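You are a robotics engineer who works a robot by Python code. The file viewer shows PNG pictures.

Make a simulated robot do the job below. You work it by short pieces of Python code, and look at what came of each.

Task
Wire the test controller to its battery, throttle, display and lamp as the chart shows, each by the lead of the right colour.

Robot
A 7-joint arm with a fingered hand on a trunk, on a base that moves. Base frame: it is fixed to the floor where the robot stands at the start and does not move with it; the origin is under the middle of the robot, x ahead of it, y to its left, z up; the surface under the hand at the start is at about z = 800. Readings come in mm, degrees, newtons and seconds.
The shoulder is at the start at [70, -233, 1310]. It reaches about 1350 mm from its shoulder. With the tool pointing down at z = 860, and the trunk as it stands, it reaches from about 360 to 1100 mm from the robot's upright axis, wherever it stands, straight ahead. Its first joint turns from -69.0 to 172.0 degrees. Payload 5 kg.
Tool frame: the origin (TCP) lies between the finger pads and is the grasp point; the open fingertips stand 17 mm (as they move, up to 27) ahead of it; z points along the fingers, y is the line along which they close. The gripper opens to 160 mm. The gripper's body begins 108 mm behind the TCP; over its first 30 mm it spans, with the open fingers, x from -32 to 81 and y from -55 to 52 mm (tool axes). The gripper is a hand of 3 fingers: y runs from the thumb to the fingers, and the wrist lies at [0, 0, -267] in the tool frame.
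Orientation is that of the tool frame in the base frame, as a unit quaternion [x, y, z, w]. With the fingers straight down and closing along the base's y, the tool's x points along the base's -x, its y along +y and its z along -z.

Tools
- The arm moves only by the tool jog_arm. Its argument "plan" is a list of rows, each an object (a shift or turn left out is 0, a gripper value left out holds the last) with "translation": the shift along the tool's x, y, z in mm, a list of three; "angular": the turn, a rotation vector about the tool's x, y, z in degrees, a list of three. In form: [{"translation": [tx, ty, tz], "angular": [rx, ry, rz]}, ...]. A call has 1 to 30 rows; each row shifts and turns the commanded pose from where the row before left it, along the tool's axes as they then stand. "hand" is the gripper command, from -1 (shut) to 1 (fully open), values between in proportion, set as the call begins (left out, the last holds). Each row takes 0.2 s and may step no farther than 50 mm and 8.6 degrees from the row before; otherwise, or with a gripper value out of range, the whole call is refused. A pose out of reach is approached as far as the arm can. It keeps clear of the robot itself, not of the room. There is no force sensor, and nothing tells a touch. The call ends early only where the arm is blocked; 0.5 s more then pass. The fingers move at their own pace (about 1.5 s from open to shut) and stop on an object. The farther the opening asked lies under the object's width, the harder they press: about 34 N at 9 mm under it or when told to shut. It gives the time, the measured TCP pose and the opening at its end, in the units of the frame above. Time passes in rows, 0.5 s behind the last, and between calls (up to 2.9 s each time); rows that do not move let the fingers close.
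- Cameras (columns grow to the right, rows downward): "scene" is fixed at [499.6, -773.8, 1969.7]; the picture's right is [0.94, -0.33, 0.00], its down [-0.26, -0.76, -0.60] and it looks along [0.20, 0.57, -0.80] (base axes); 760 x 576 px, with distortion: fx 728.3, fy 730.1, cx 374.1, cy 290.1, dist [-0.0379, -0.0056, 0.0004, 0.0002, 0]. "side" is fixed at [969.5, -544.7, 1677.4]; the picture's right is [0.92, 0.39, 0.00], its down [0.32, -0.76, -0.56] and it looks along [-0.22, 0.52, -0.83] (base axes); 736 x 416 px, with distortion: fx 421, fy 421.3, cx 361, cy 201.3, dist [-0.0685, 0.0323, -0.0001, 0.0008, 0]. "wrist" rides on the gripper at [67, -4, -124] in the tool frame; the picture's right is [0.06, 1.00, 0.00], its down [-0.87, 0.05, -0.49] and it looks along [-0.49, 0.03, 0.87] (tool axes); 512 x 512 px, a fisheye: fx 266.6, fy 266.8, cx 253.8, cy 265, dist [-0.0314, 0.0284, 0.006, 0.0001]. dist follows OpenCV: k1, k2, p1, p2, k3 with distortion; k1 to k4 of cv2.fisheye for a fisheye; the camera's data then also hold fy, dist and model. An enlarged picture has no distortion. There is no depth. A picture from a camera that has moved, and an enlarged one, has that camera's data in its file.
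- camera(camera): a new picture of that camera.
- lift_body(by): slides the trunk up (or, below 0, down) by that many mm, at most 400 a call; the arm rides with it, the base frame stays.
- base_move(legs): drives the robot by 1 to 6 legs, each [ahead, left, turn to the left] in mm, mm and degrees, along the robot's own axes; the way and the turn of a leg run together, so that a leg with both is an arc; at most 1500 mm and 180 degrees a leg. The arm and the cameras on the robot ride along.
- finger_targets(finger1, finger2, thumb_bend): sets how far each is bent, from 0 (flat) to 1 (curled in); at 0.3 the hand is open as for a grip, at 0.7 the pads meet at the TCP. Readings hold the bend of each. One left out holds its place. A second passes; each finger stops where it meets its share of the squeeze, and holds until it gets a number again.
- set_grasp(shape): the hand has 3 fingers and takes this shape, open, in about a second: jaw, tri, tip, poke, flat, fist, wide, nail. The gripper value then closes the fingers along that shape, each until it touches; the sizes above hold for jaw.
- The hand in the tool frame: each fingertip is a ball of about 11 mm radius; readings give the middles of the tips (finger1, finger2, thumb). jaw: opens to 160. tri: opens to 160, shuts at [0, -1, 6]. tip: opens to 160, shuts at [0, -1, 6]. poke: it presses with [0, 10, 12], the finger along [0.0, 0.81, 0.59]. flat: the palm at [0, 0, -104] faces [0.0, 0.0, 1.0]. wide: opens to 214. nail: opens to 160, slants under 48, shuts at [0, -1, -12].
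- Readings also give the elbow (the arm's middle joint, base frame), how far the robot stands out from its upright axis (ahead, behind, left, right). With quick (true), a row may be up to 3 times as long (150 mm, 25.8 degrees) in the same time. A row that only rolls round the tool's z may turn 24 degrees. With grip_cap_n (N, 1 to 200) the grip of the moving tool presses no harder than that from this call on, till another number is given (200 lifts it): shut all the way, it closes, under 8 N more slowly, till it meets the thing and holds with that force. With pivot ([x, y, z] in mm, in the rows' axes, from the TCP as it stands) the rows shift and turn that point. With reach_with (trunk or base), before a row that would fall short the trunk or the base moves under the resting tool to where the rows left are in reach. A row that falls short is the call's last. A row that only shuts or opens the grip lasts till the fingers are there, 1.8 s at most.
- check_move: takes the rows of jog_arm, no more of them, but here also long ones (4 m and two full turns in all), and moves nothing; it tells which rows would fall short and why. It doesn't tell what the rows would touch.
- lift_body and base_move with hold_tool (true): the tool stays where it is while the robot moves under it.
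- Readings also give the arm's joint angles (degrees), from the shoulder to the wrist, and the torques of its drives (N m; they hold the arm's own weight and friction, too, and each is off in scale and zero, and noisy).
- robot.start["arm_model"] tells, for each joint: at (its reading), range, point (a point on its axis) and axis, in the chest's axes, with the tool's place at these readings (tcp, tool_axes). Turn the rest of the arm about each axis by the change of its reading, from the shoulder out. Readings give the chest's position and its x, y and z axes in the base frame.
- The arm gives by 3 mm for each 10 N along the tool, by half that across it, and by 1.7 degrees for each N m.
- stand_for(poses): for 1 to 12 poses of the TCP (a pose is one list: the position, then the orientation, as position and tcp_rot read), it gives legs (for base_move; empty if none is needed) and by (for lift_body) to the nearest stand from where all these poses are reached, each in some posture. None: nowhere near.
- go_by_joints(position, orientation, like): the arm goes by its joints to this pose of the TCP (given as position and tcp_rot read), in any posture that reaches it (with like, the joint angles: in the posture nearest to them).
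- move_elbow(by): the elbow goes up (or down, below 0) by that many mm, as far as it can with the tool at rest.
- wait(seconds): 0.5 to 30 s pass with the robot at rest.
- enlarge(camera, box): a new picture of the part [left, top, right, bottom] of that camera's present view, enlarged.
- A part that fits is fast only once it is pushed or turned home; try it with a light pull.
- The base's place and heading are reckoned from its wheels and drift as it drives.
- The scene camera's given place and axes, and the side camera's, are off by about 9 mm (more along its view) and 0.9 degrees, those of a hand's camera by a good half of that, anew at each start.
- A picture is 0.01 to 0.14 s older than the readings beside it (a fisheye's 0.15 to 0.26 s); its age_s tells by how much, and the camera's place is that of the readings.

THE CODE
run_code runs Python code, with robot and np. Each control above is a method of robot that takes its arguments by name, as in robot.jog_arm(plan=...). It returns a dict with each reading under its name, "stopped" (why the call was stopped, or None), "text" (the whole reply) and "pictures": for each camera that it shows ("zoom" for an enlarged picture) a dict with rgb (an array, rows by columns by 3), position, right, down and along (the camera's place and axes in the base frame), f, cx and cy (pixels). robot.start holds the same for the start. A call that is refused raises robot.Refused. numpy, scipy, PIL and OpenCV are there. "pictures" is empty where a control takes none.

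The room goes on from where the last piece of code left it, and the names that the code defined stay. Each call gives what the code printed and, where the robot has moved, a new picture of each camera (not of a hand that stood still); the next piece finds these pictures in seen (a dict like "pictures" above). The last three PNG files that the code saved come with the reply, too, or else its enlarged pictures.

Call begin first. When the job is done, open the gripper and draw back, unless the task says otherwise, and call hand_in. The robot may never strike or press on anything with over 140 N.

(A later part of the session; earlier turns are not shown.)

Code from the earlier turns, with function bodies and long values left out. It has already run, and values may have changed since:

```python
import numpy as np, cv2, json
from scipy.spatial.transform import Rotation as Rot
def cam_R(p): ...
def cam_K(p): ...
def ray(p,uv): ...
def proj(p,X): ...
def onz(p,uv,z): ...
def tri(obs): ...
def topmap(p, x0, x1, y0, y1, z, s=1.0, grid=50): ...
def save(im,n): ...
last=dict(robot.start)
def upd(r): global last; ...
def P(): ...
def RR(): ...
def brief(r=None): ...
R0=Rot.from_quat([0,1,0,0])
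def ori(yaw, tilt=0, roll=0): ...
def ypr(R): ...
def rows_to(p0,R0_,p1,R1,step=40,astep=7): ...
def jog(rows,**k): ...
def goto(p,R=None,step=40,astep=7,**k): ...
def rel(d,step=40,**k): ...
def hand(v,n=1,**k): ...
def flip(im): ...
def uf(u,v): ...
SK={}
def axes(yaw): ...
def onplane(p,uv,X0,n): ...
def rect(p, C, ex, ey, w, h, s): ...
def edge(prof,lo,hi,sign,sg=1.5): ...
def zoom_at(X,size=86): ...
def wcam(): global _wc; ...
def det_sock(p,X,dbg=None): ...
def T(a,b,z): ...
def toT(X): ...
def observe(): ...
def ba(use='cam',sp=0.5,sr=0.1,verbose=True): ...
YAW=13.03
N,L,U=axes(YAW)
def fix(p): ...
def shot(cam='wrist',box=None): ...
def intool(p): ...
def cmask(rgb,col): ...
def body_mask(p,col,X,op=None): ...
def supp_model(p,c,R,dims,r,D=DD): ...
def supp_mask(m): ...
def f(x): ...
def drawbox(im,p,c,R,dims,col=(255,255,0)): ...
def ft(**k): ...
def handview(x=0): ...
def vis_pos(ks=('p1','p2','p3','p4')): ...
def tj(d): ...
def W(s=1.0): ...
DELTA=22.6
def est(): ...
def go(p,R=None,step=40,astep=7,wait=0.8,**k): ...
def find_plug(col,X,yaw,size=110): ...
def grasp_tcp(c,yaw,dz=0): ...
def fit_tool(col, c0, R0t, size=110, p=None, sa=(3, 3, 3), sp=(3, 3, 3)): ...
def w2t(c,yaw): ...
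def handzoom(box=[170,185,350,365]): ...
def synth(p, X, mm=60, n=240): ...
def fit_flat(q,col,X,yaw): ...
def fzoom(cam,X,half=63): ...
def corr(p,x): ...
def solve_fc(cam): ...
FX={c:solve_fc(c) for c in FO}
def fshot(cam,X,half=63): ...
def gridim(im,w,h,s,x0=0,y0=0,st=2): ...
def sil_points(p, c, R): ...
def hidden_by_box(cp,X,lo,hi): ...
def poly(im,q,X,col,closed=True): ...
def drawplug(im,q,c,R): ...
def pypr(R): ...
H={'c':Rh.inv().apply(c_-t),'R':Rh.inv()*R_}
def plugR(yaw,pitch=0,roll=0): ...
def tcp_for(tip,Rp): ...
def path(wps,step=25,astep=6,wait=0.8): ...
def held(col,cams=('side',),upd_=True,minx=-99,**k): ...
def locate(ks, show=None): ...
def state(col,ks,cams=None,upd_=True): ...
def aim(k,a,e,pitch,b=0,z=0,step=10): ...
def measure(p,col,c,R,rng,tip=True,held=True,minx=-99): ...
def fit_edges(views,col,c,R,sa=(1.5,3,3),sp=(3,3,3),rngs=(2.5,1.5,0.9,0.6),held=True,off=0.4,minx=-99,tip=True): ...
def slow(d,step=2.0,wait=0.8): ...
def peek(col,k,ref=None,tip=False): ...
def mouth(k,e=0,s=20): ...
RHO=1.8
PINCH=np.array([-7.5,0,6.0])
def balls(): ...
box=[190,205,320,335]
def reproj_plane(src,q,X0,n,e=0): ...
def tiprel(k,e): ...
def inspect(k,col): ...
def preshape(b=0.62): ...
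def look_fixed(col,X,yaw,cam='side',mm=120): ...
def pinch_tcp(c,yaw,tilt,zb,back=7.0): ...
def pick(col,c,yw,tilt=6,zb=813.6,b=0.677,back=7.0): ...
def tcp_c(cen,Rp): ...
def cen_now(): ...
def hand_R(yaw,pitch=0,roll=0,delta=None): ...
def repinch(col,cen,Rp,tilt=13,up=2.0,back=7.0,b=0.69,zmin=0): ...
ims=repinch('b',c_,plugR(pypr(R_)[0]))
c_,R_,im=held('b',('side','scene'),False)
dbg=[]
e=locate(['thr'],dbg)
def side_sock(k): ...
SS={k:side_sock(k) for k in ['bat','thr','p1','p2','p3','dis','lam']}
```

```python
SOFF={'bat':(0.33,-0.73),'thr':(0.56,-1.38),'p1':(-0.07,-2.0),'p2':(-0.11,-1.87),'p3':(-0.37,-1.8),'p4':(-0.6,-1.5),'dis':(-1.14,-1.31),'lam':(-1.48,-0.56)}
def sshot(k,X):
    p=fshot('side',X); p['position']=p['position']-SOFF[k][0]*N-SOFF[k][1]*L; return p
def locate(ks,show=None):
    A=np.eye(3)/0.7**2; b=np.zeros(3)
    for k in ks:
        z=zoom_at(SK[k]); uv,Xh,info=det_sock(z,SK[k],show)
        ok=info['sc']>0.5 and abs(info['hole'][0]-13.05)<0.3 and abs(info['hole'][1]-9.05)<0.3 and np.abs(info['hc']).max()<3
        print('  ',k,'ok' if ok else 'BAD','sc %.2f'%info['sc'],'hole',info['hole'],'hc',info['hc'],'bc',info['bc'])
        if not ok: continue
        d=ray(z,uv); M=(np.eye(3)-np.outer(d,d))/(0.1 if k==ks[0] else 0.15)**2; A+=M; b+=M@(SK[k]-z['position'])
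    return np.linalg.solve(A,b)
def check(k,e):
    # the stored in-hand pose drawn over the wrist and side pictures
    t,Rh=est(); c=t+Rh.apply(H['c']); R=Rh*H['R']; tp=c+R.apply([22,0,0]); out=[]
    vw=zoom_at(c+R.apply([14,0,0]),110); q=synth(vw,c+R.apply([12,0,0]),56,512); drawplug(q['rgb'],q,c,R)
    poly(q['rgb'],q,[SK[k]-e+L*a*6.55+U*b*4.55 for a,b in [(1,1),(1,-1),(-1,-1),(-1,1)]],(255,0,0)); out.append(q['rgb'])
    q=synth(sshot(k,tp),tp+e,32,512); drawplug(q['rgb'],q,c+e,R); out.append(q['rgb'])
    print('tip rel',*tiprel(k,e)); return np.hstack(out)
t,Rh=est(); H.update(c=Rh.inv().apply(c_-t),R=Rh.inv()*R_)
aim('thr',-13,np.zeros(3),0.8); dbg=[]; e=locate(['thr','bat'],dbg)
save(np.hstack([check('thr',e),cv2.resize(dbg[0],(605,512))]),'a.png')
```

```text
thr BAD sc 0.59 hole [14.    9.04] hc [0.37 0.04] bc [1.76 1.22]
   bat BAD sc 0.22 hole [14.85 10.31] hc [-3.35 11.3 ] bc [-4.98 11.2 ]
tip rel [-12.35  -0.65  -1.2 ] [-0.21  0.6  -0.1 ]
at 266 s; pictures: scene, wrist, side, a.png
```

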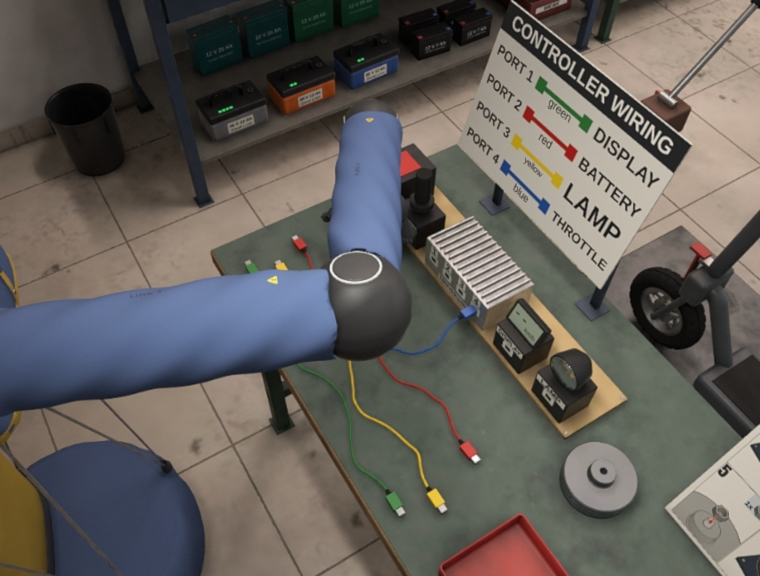

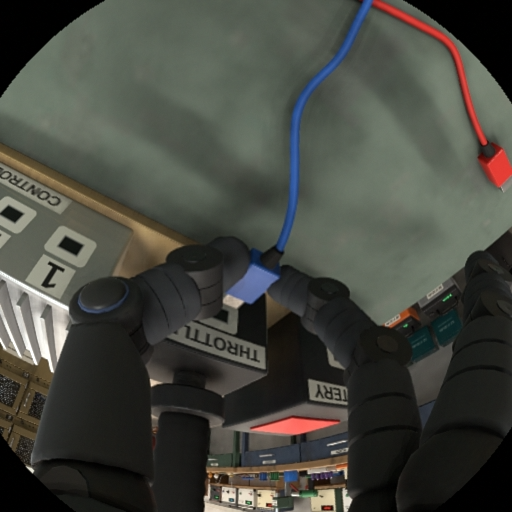

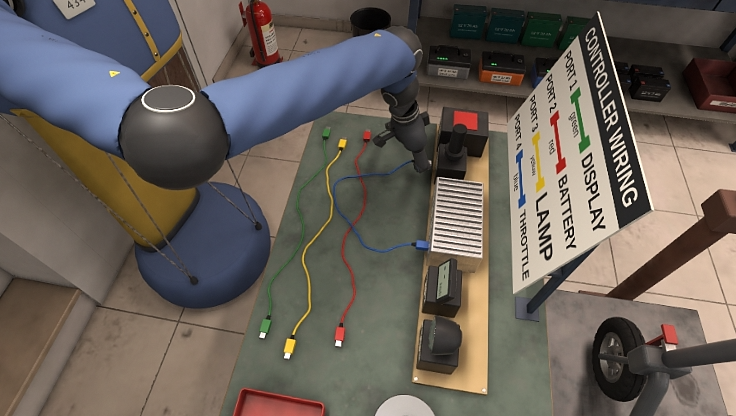

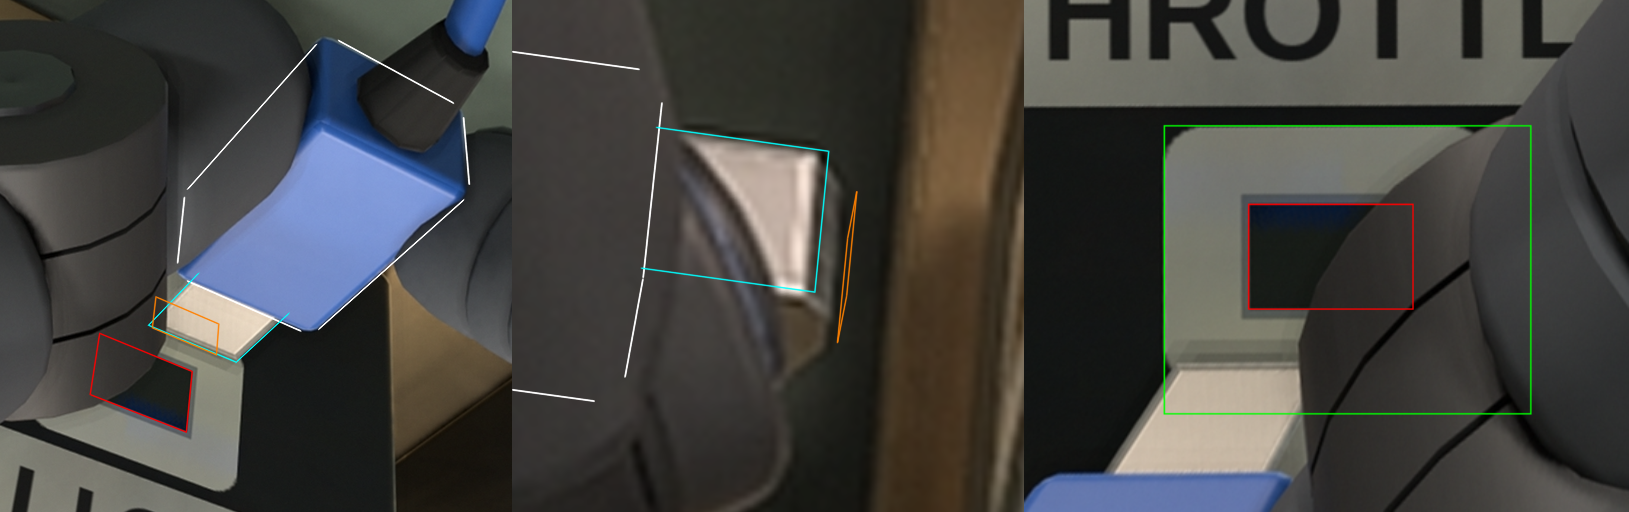

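```python
def locate(ks,show=None):
    A=np.eye(3)/0.7**2; b=np.zeros(3)
    for k in ks:
        z=zoom_at(SK[k]); s=8; im=rect(z,SK[k],-L,U,40,32,s); g=im.astype(np.float32).mean(2); cu,cv=20*s,16*s
        hp=g[int(cv-3*s):int(cv-0.5*s)].mean(0); vp=g[:,int(cu-4.5*s):int(cu-1.5*s)].mean(1)
        l,gl=edge(hp,cu-8.6*s,cu-4.5*s,-1); tp,gt=edge(vp,cv-6.6*s,cv-2.5*s,-1)
        # the inner (black) edge, not the rim's outer one
        l2,g2=edge(hp,l+0.4*s,l+1.1*s,-1); t2,g3=edge(vp,tp+0.4*s,tp+1.1*s,-1)
        if g2>0.35*gl: l=l2
        if g3>0.35*gt: tp=t2
        L2,_=edge(hp,cu-16.5*s,cu-11.5*s,1); T2,_=edge(vp,cv-12.6*s,cv-8.8*s,1)
        u=l/s-20+6.53; v=tp/s-16+4.53; ub=L2/s-20+14.05; vb=T2/s-16+11.07
        ok=abs(u-ub)<0.35 and abs(v-vb)<0.35 or abs(u-ub)<0.15
        print('  ',k,'ok' if ok else 'BAD','hole %.2f %.2f bezel %.2f %.2f'%(u,v,ub,vb))
        if show is not None:
            im=im.copy(); cv2.rectangle(im,(int(l),int(tp)),(int(l+13.06*s),int(tp+9.06*s)),(255,0,0),1); show.append(im)
        if not ok: continue
        d=ray(z,proj(z,SK[k]-L*u-U*v)); M=(np.eye(3)-np.outer(d,d))/(0.1 if k==ks[0] else 0.2)**2; A+=M; b+=M@(SK[k]-z['position'])
    return np.linalg.solve(A,b)
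def wrist_force(tq0): return np.hypot(*(np.array(last['joint torques'][4:6])-tq0[4:6]))/0.27
def push(k,steps,tq0,pics=None):
    for s in steps:
        slow(s*N,2); t,Rh=est(); r,_=tiprel(k,0)
        print('step %.1f'%s,'tip(nominal)',r,'F~%.1f'%wrist_force(tq0),'tq',last['joint torques'][4:],'tips',last['fingertips'][1:])
        if pics is not None: pics.append(shot('wrist',[185,225,305,345])['rgb'])
slow(9*N+0.8*L+0.9*U,3); e=locate(['thr']); im=check('thr',e); tq0=np.array(last['joint torques']); print(tq0)
pics=[]; push('thr',[4,3,3],tq0,pics); save(np.hstack(pics),'b.png'); save(np.hstack([im,cv2.resize(mouth('thr',locate(['thr'])),(658,512))]),'a.png')
```

```text
thr ok hole 0.49 -0.39 bezel 0.74 -0.41
tip rel [-1.91  0.55  0.31] [-0.2   0.61 -0.11]
[63.63 -5.69 15.31 -3.57  1.38 -0.19 -0.23]
step 4.0 tip(nominal) [1.08 0.64 1.04] F~0.3 tq [1.3, -0.21, -0.02] tips [[-15.1, 16.0, 7.9], [0.2, -14.4, 4.2]]
step 3.0 tip(nominal) [3.23 0.41 0.62] F~2.4 tq [1.95, -0.47, -0.01] tips [[-15.1, 16.0, 7.9], [0.2, -14.4, 4.2]]
step 3.0 tip(nominal) [6.49 1.   0.66] F~3.8 tq [2.37, -0.49, 0.03] tips [[-15.3, 17.2, 7.8], [-0.3, -14.1, 5.1]]
   thr BAD hole 1.46 -0.70 bezel -0.34 -0.73
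at 272 s; pictures: scene, wrist, side, b.png, a.png
```

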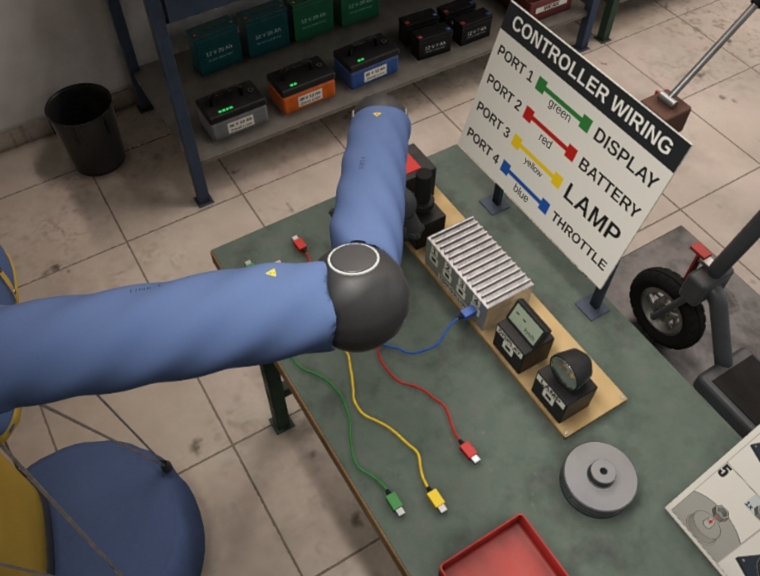

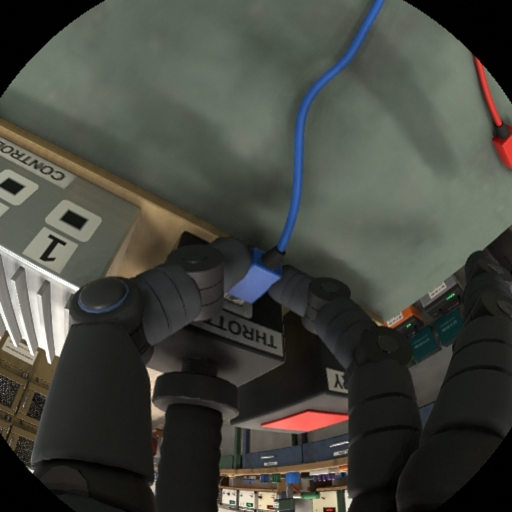

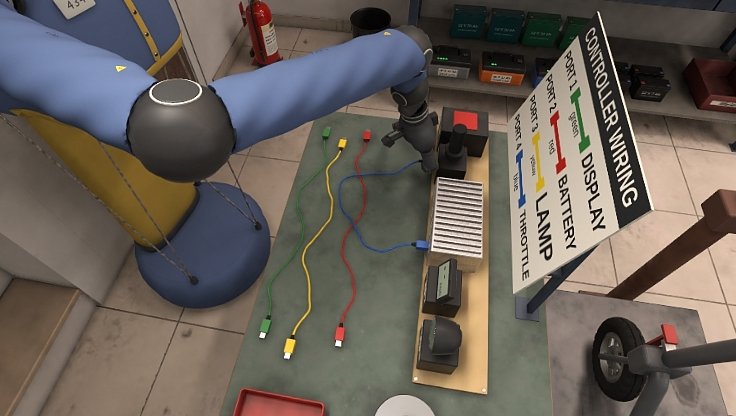

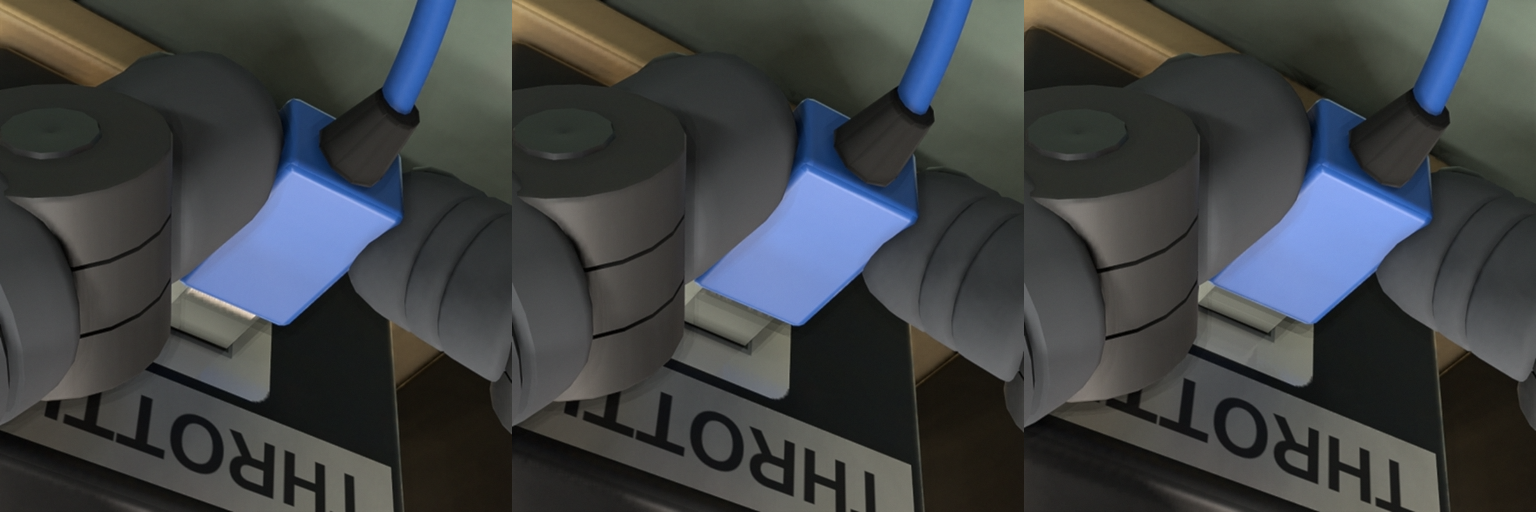

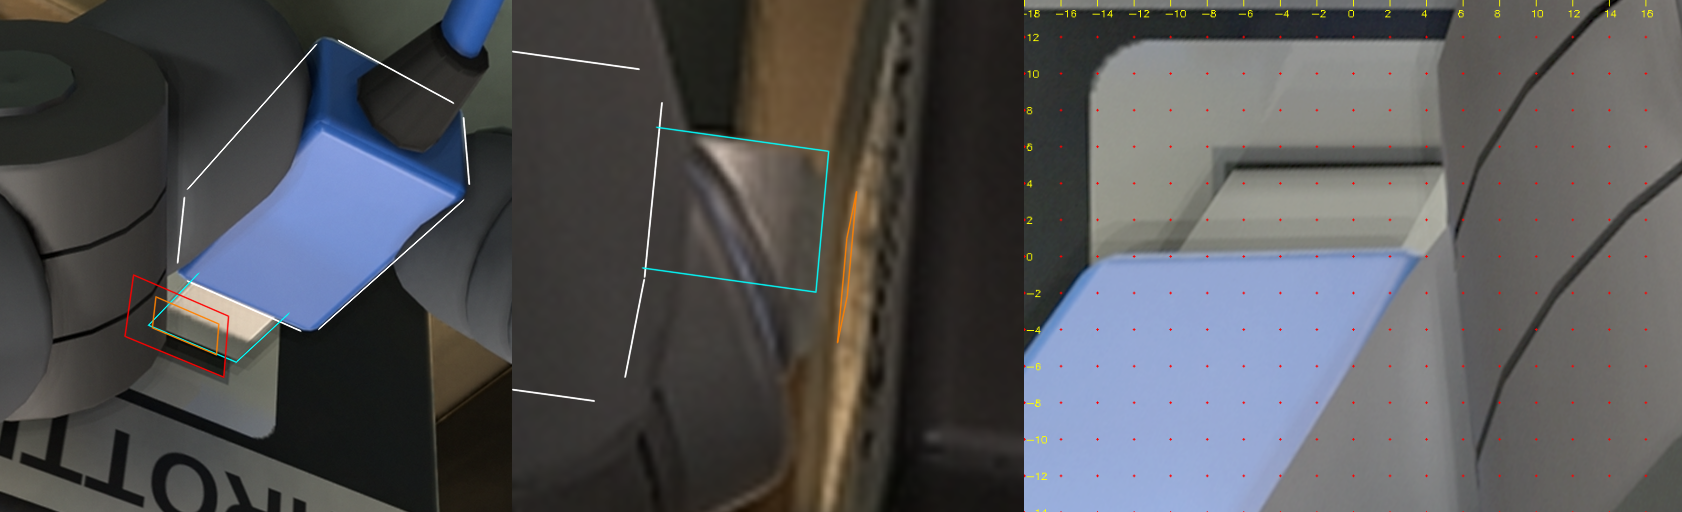

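```python
slow(2*N-0.7*L-0.4*U)
pics=[]; push('thr',[2,2,2],tq0,pics); save(np.hstack(pics),'b.png'); save(mouth('thr'),'a.png')
```

```text
step 2.0 tip(nominal) [ 9.25 -0.22 -0.78] F~8.8 tq [3.22, -1.71, 0.02] tips [[-15.4, 17.6, 8.2], [0.0, -13.2, 4.3]]
step 2.0 tip(nominal) [ 9.79 -0.54 -0.45] F~13.8 tq [4.66, -1.98, -0.03] tips [[-15.4, 17.6, 8.2], [0.0, -13.2, 4.3]]
step 2.0 tip(nominal) [10.94 -0.8   0.02] F~15.7 tq [5.13, -2.15, -0.09] tips [[-15.4, 16.9, 8.6], [-0.1, -12.3, 3.8]]
at 278 s; pictures: scene, wrist, side, b.png, a.png
```

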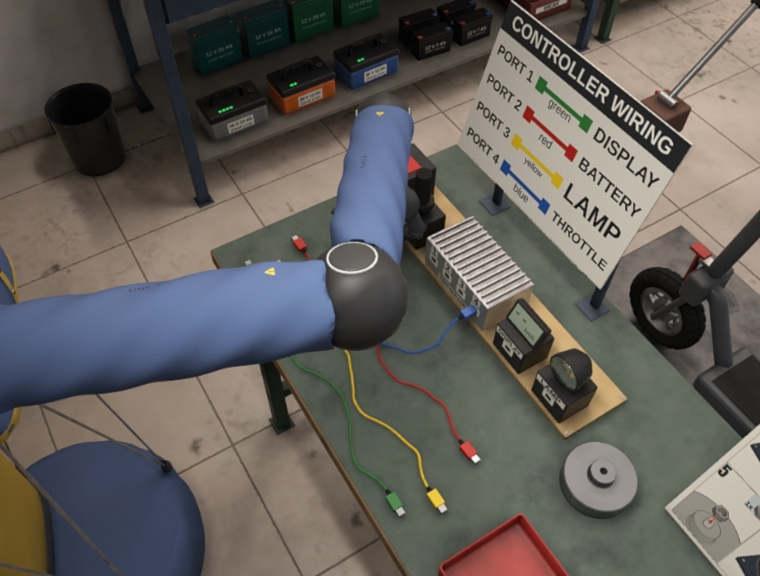

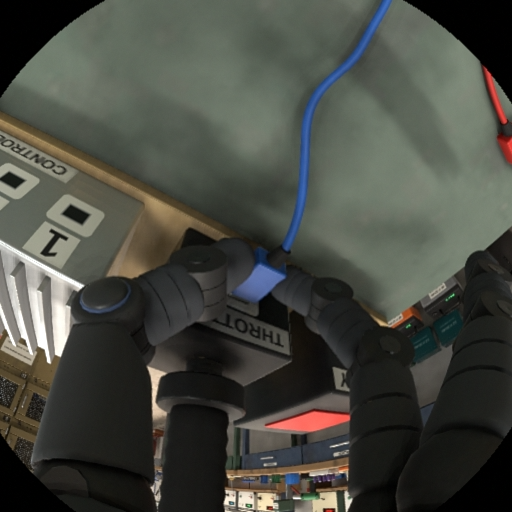

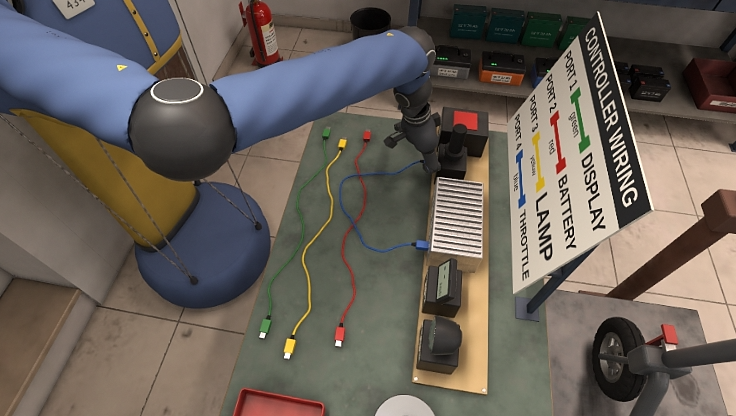

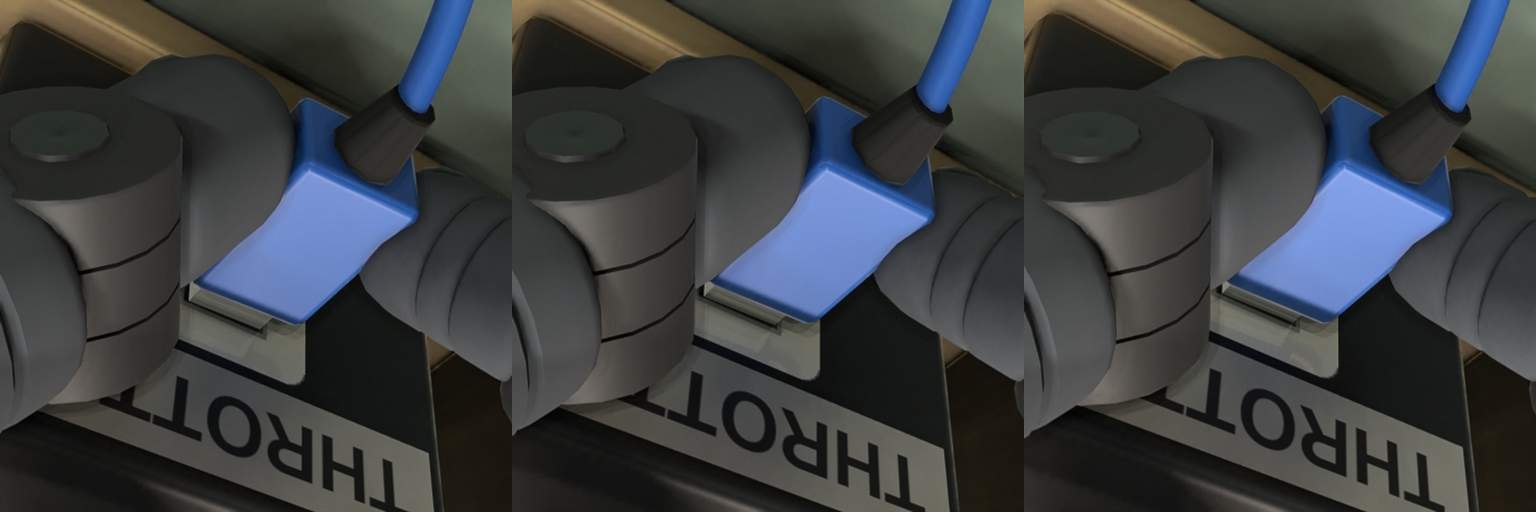

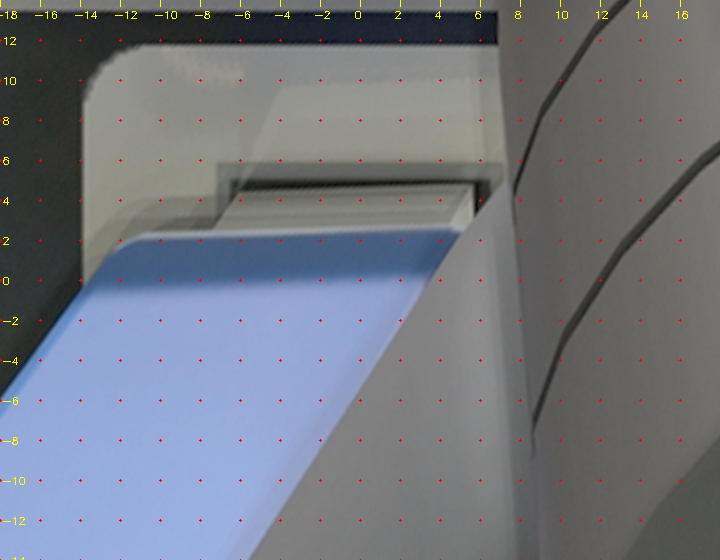

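```python
pics=[]; push('thr',[1.8,1.8],tq0,pics); save(np.hstack(pics),'b.png'); save(mouth('thr'),'a.png')
```

```text
step 1.8 tip(nominal) [11.16 -0.11 -0.13] F~18.2 tq [5.65, -2.64, -0.06] tips [[-14.6, 18.9, 8.8], [-0.1, -12.3, 3.8]]
step 1.8 tip(nominal) [14.33  1.4  -0.15] F~13.5 tq [4.09, -2.61, -0.35] tips [[-14.4, 14.8, 7.7], [-0.1, -17.3, 6.2]]
at 280 s; pictures: scene, wrist, side, b.png, a.png
```

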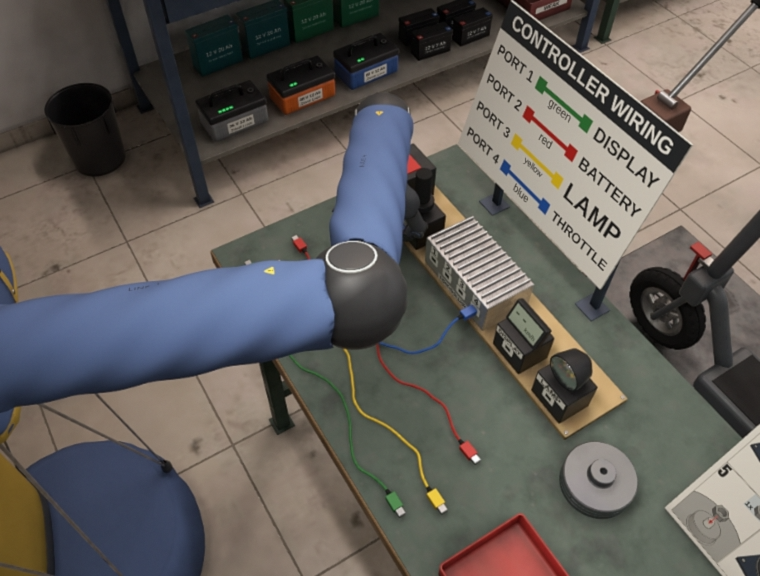

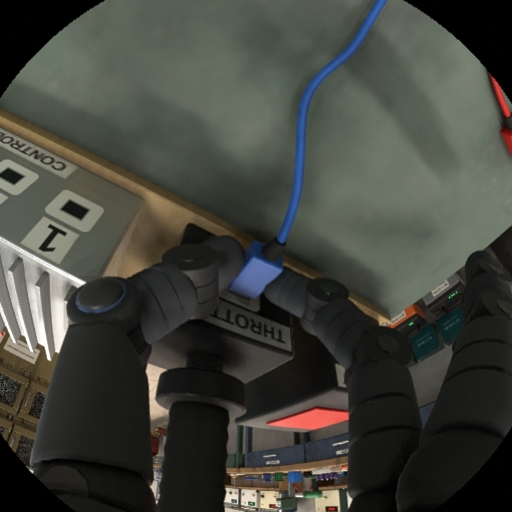

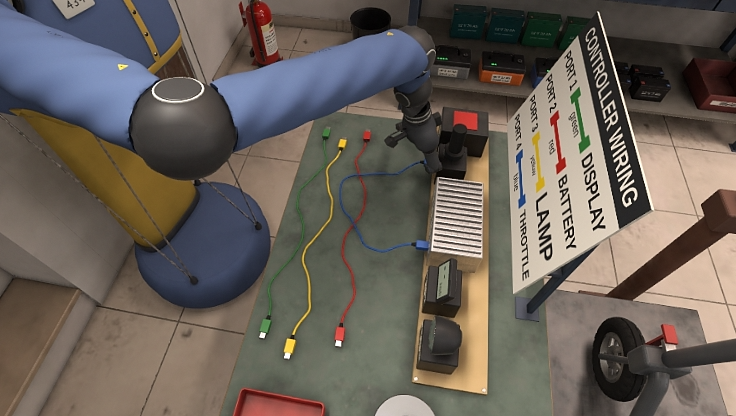

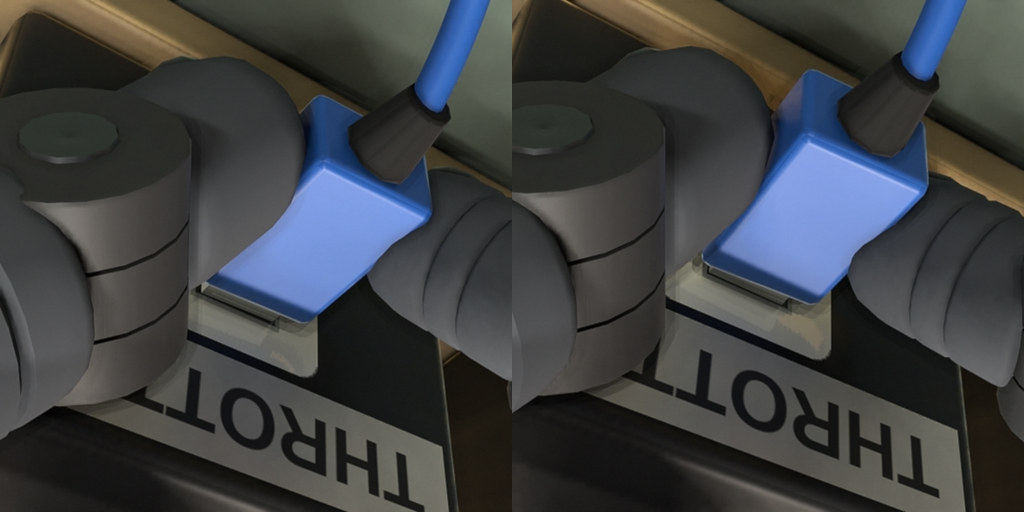

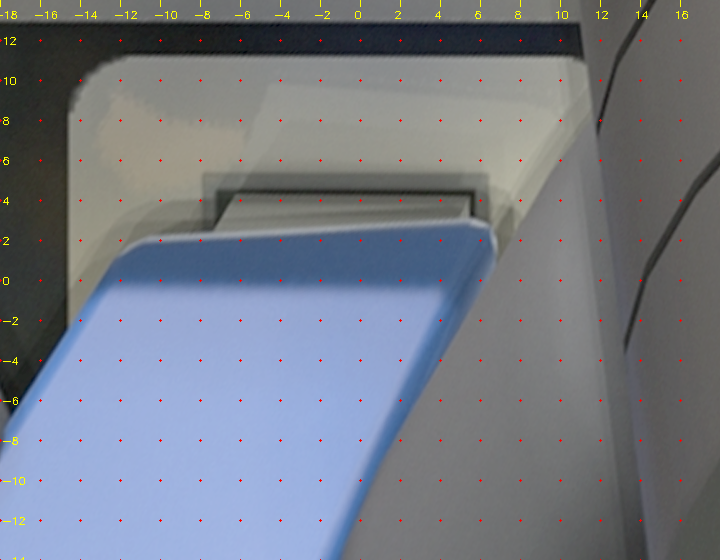

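```python
pics=[]; push('thr',[-2,-2,-1.5],tq0,pics); save(np.hstack(pics),'b.png'); save(mouth('thr'),'a.png')
```

```text
step -2.0 tip(nominal) [14.05  1.22 -0.44] F~8.8 tq [3.03, -1.89, -0.19] tips [[-14.4, 14.8, 7.7], [-0.1, -17.3, 6.2]]
step -2.0 tip(nominal) [13.66  0.38  0.73] F~3.9 tq [1.03, -1.18, -0.09] tips [[-14.4, 14.8, 7.7], [-0.1, -17.3, 6.2]]
step -1.5 tip(nominal) [14.42 -1.11 -0.32] F~1.5 tq [0.97, -0.14, -0.03] tips [[-15.4, 17.4, 8.1], [-0.7, -15.2, 4.2]]
at 284 s; pictures: scene, wrist, side, b.png, a.png
```

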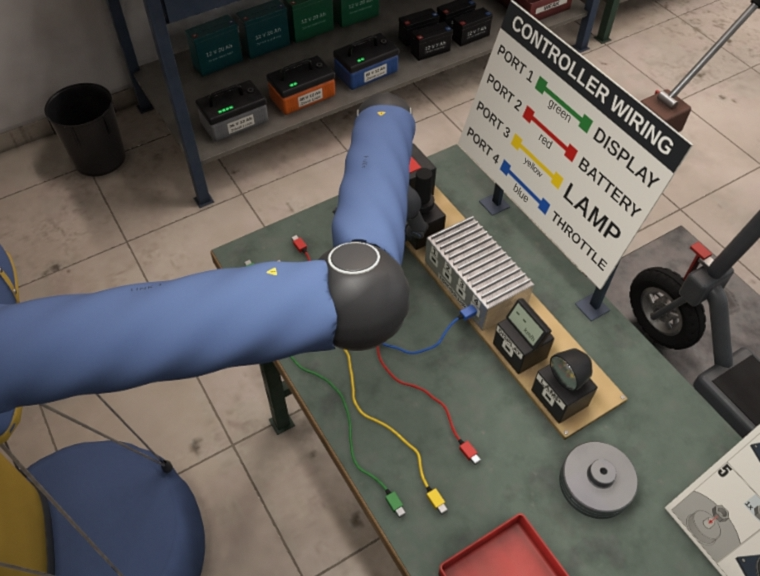

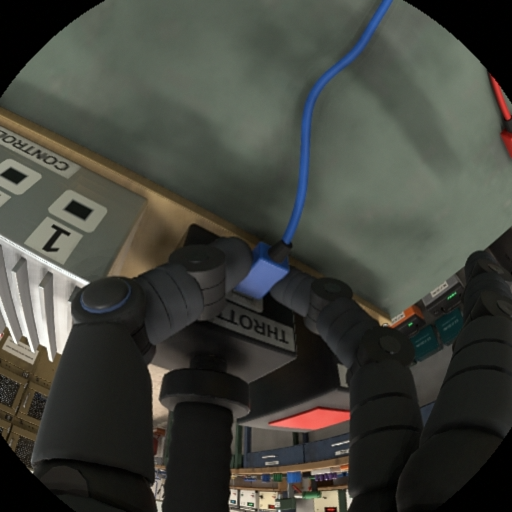

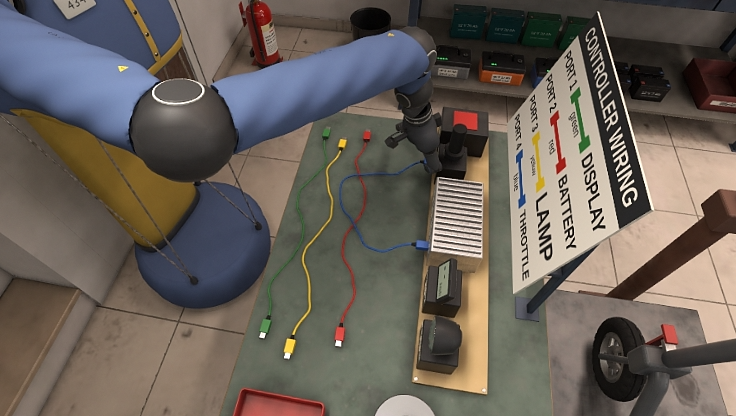

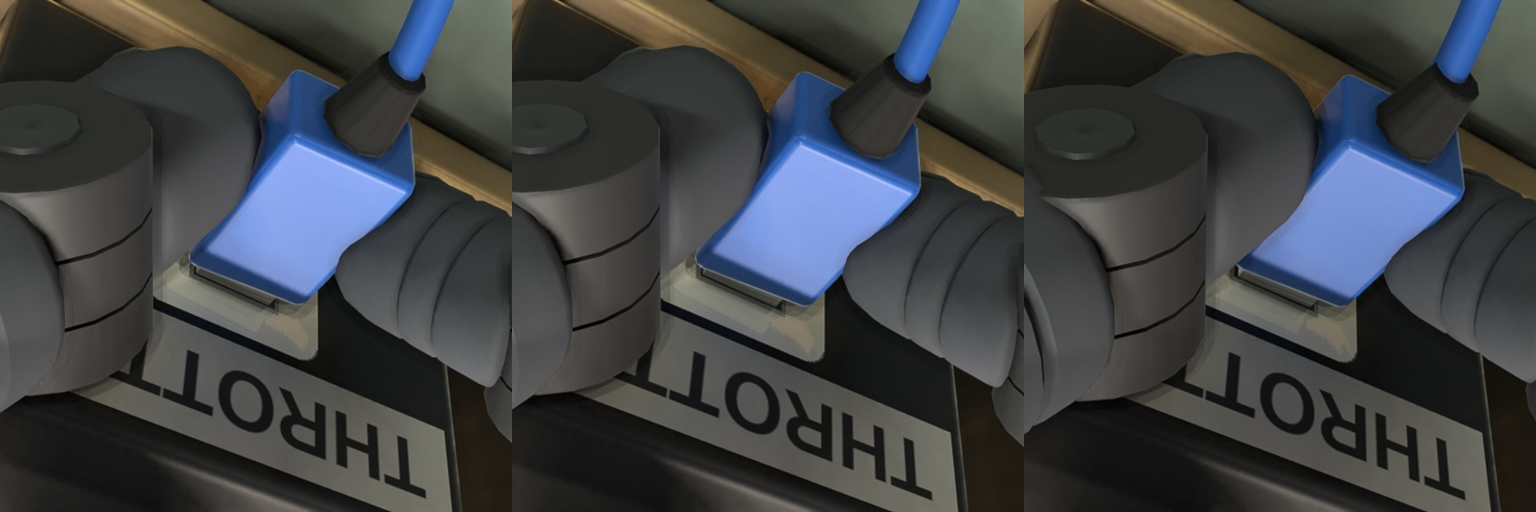

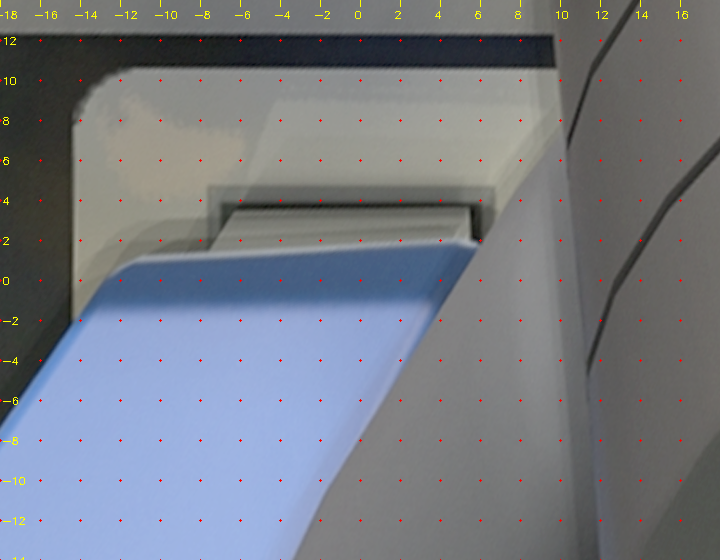

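```python
slow(-0.7*N)
ft(finger2=0.635,thumb_bend=0.64); W(0.5)
save(mouth('thr'),'c.png')
cen=SK['thr']-18*N
slow(-5*N,2)
z=zoom_at(cen+5*N,110)
c_,R_,x,im,res=fit_edges([z],'b',cen,plugR(YAW),sa=(1,2,2),sp=(2,1,0.5),held=False,tip=False); d=c_-SK['thr']; print([d@N,d@L,d@U],pypr(R_)-[YAW,0,0],res); save(im,'a.png')
```

```text
[np.float64(-16.96071081000159), np.float64(-0.4847631279440332), np.float64(-0.23438414750819447)] [ 5.14 -2.41  0.41] 0.3467080536792157
at 289 s; pictures: scene, wrist, side, c.png, a.png
```

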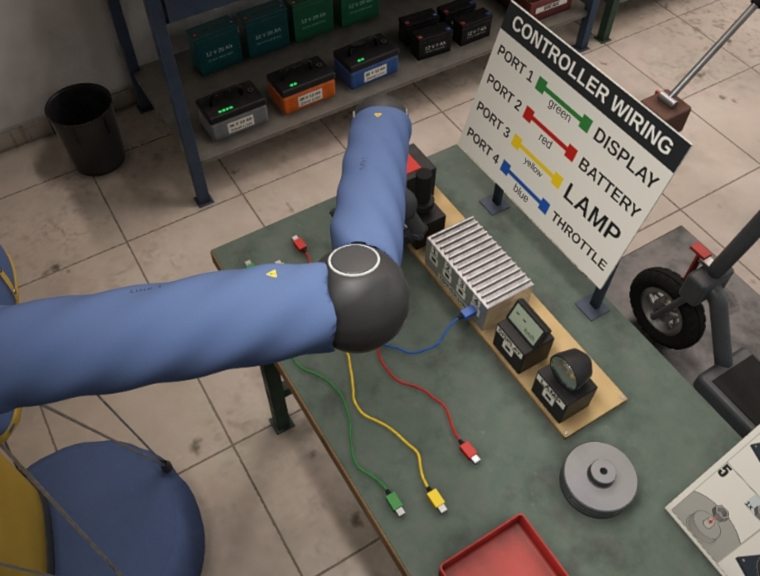

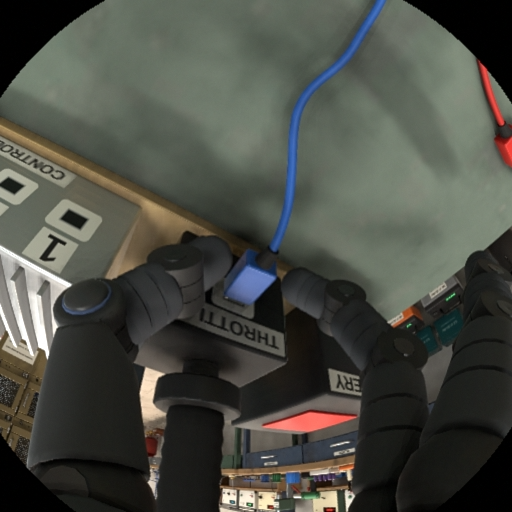

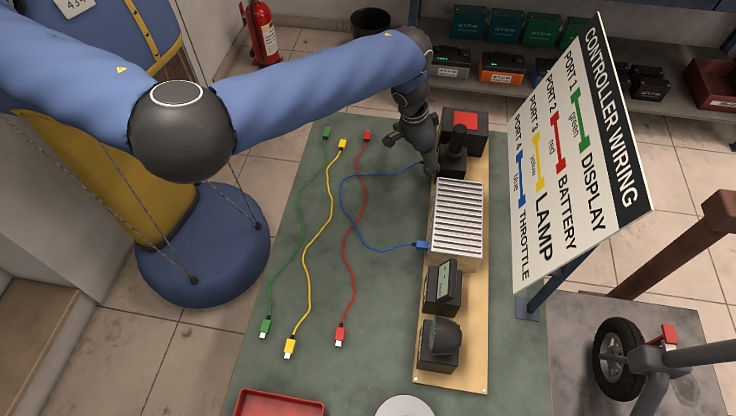

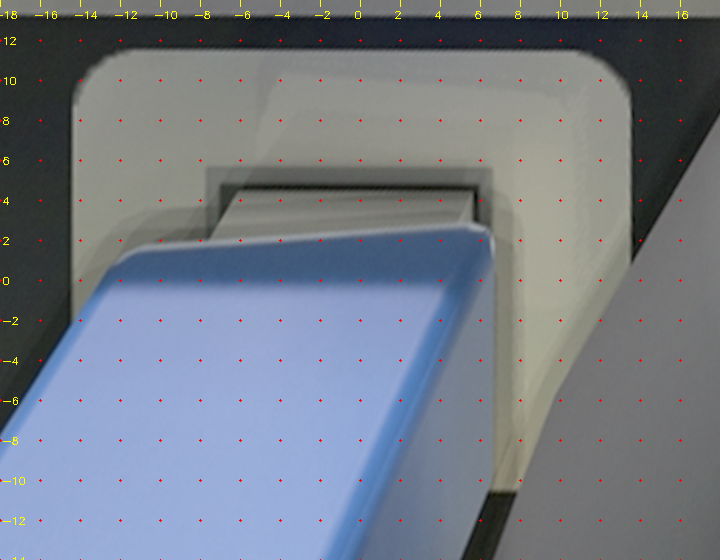

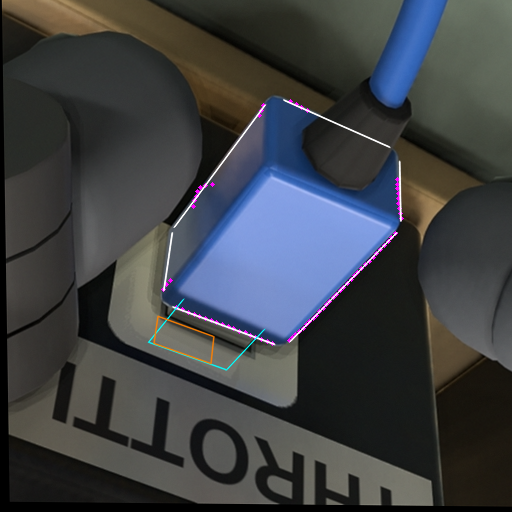

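```python
ft(finger2=0.625,thumb_bend=0.625)
R=hand_R(YAW,22,0,27); pc=SK['thr']-25.5*N+0.7*U
go(pc-R.apply(PINCH),R,step=3,astep=2.5); e=locate(['thr']); print(e); t,Rh=est(); slow(pc-e-(t+Rh.apply(PINCH)))
ims=[shot('wrist',box)['rgb']]
ft(finger2=0.655,thumb_bend=0.655); ft(finger2=0.69,thumb_bend=0.69); W(0.8); brief(); ims.append(shot('wrist',box)['rgb'])
t,Rh=est(); H.update(c=Rh.inv().apply(SK['thr']-17*N-t),R=Rh.inv()*plugR(YAW+2))
tq0=np.array(last['joint torques']); print(tq0)
ims.append(cv2.resize(mouth('thr'),(658,512))); peek('b','thr'); save(np.hstack(ims),'a.png')
```

```text
thr BAD hole -0.03 0.06 bezel 0.35 0.01
[0. 0. 0.]
t 296.9 pos [845.9, 143.8, 851.9] ypr [42.14 20.31 -8.39] w 128.1 bend [0.01, 0.67, 0.67] tips [[15.1, 125.7, -16.5], [-15.3, 15.5, 7.1], [0.3, -15.2, 3.6]] stop None
[63.42 -5.86 15.95 -4.53  1.01 -0.07 -0.07]
tip rel [ 6.97  0.28 -1.13] ypr [-3.37 -2.29 -0.75] slip [-1.9   1.87 -0.09 -0.64  2.32 -5.35] res 0.16 tcpT [-33.28 166.39 852.68] bend [0.01, 0.67, 0.67] tq [63.42, -5.86, 15.95, -4.53, 1.01, -0.07, -0.07]
at 297 s; pictures: scene, wrist, side, a.png
```

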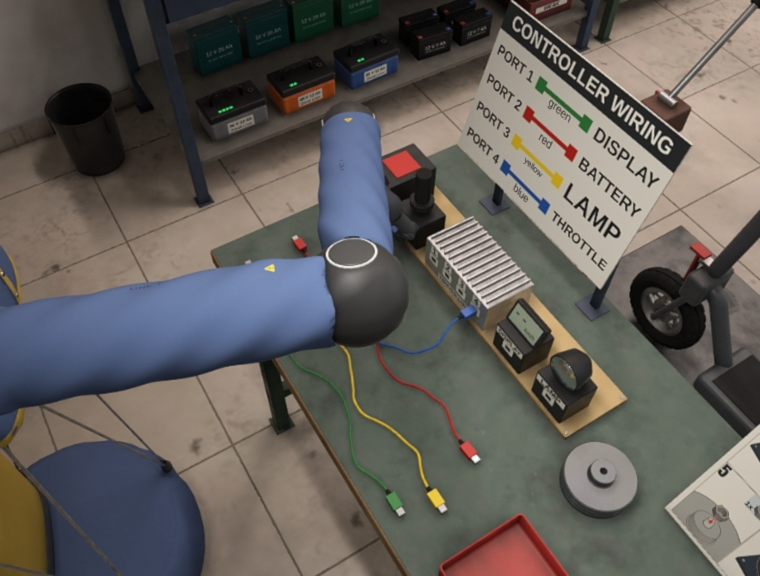

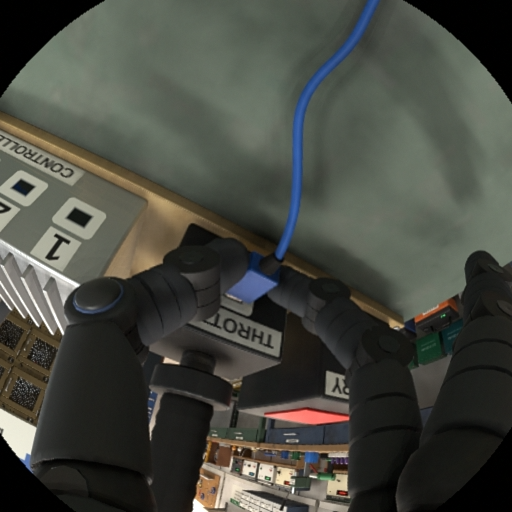

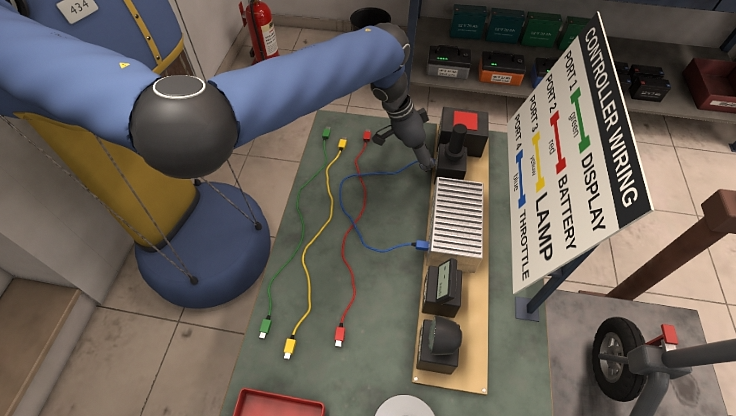

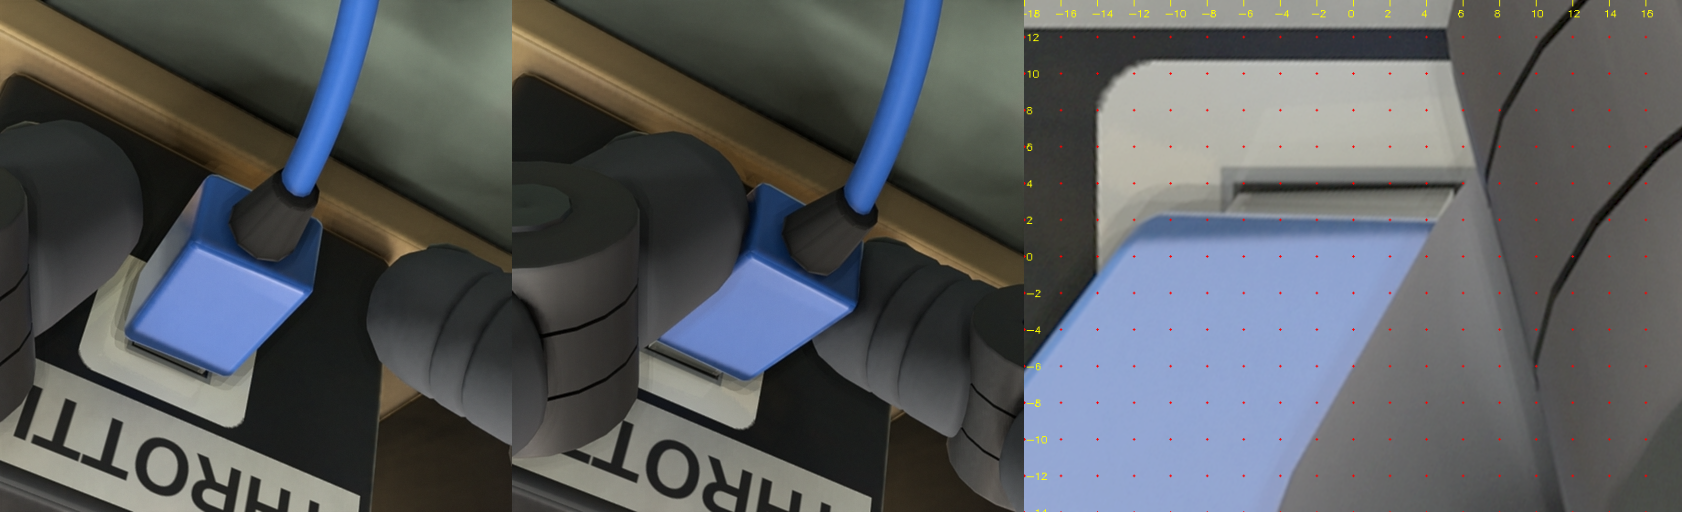

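```python
slow(-1.2*L+0.5*N); peek('b','thr')
pics=[]; push('thr',[2,2,2],tq0,pics); save(np.hstack(pics),'b.png'); peek('b','thr'); save(mouth('thr'),'a.png')
```

```text
tip rel [ 7.51  0.15 -0.71] ypr [-2.   -2.74 -1.18] slip [-1.97  2.14 -0.11 -1.17  2.91 -4.19] res 0.14 tcpT [-32.67 165.33 853.27] bend [0.01, 0.67, 0.67] tq [64.41, -3.3, 14.68, -3.25, 0.25, -0.29, 0.04]
step 2.0 tip(nominal) [10.06 -0.42  0.23] F~5.4 tq [1.76, -1.31, 0.08] tips [[-15.3, 15.5, 7.1], [0.3, -15.2, 3.6]]
step 2.0 tip(nominal) [10.55 -0.41  0.23] F~9.1 tq [2.94, -1.59, 0.04] tips [[-15.3, 15.5, 7.1], [0.3, -13.4, 3.1]]
step 2.0 tip(nominal) [11.1  -0.54  0.3 ] F~13.8 tq [4.17, -2.06, -0.08] tips [[-14.6, 16.7, 7.6], [0.3, -13.4, 3.1]]
tip rel [ 8.24  1.02 -2.44] ypr [-1.35 -5.69 -0.12] slip [-2.64  3.08 -0.12  0.17  5.77 -3.18] res 0.12 tcpT [-31.18 165.07 852.94] bend [0.01, 0.67, 0.67] tq [69.54, -2.7, 18.24, -6.09, 4.17, -2.06, -0.08]
at 302 s; pictures: scene, wrist, side, b.png, a.png
```

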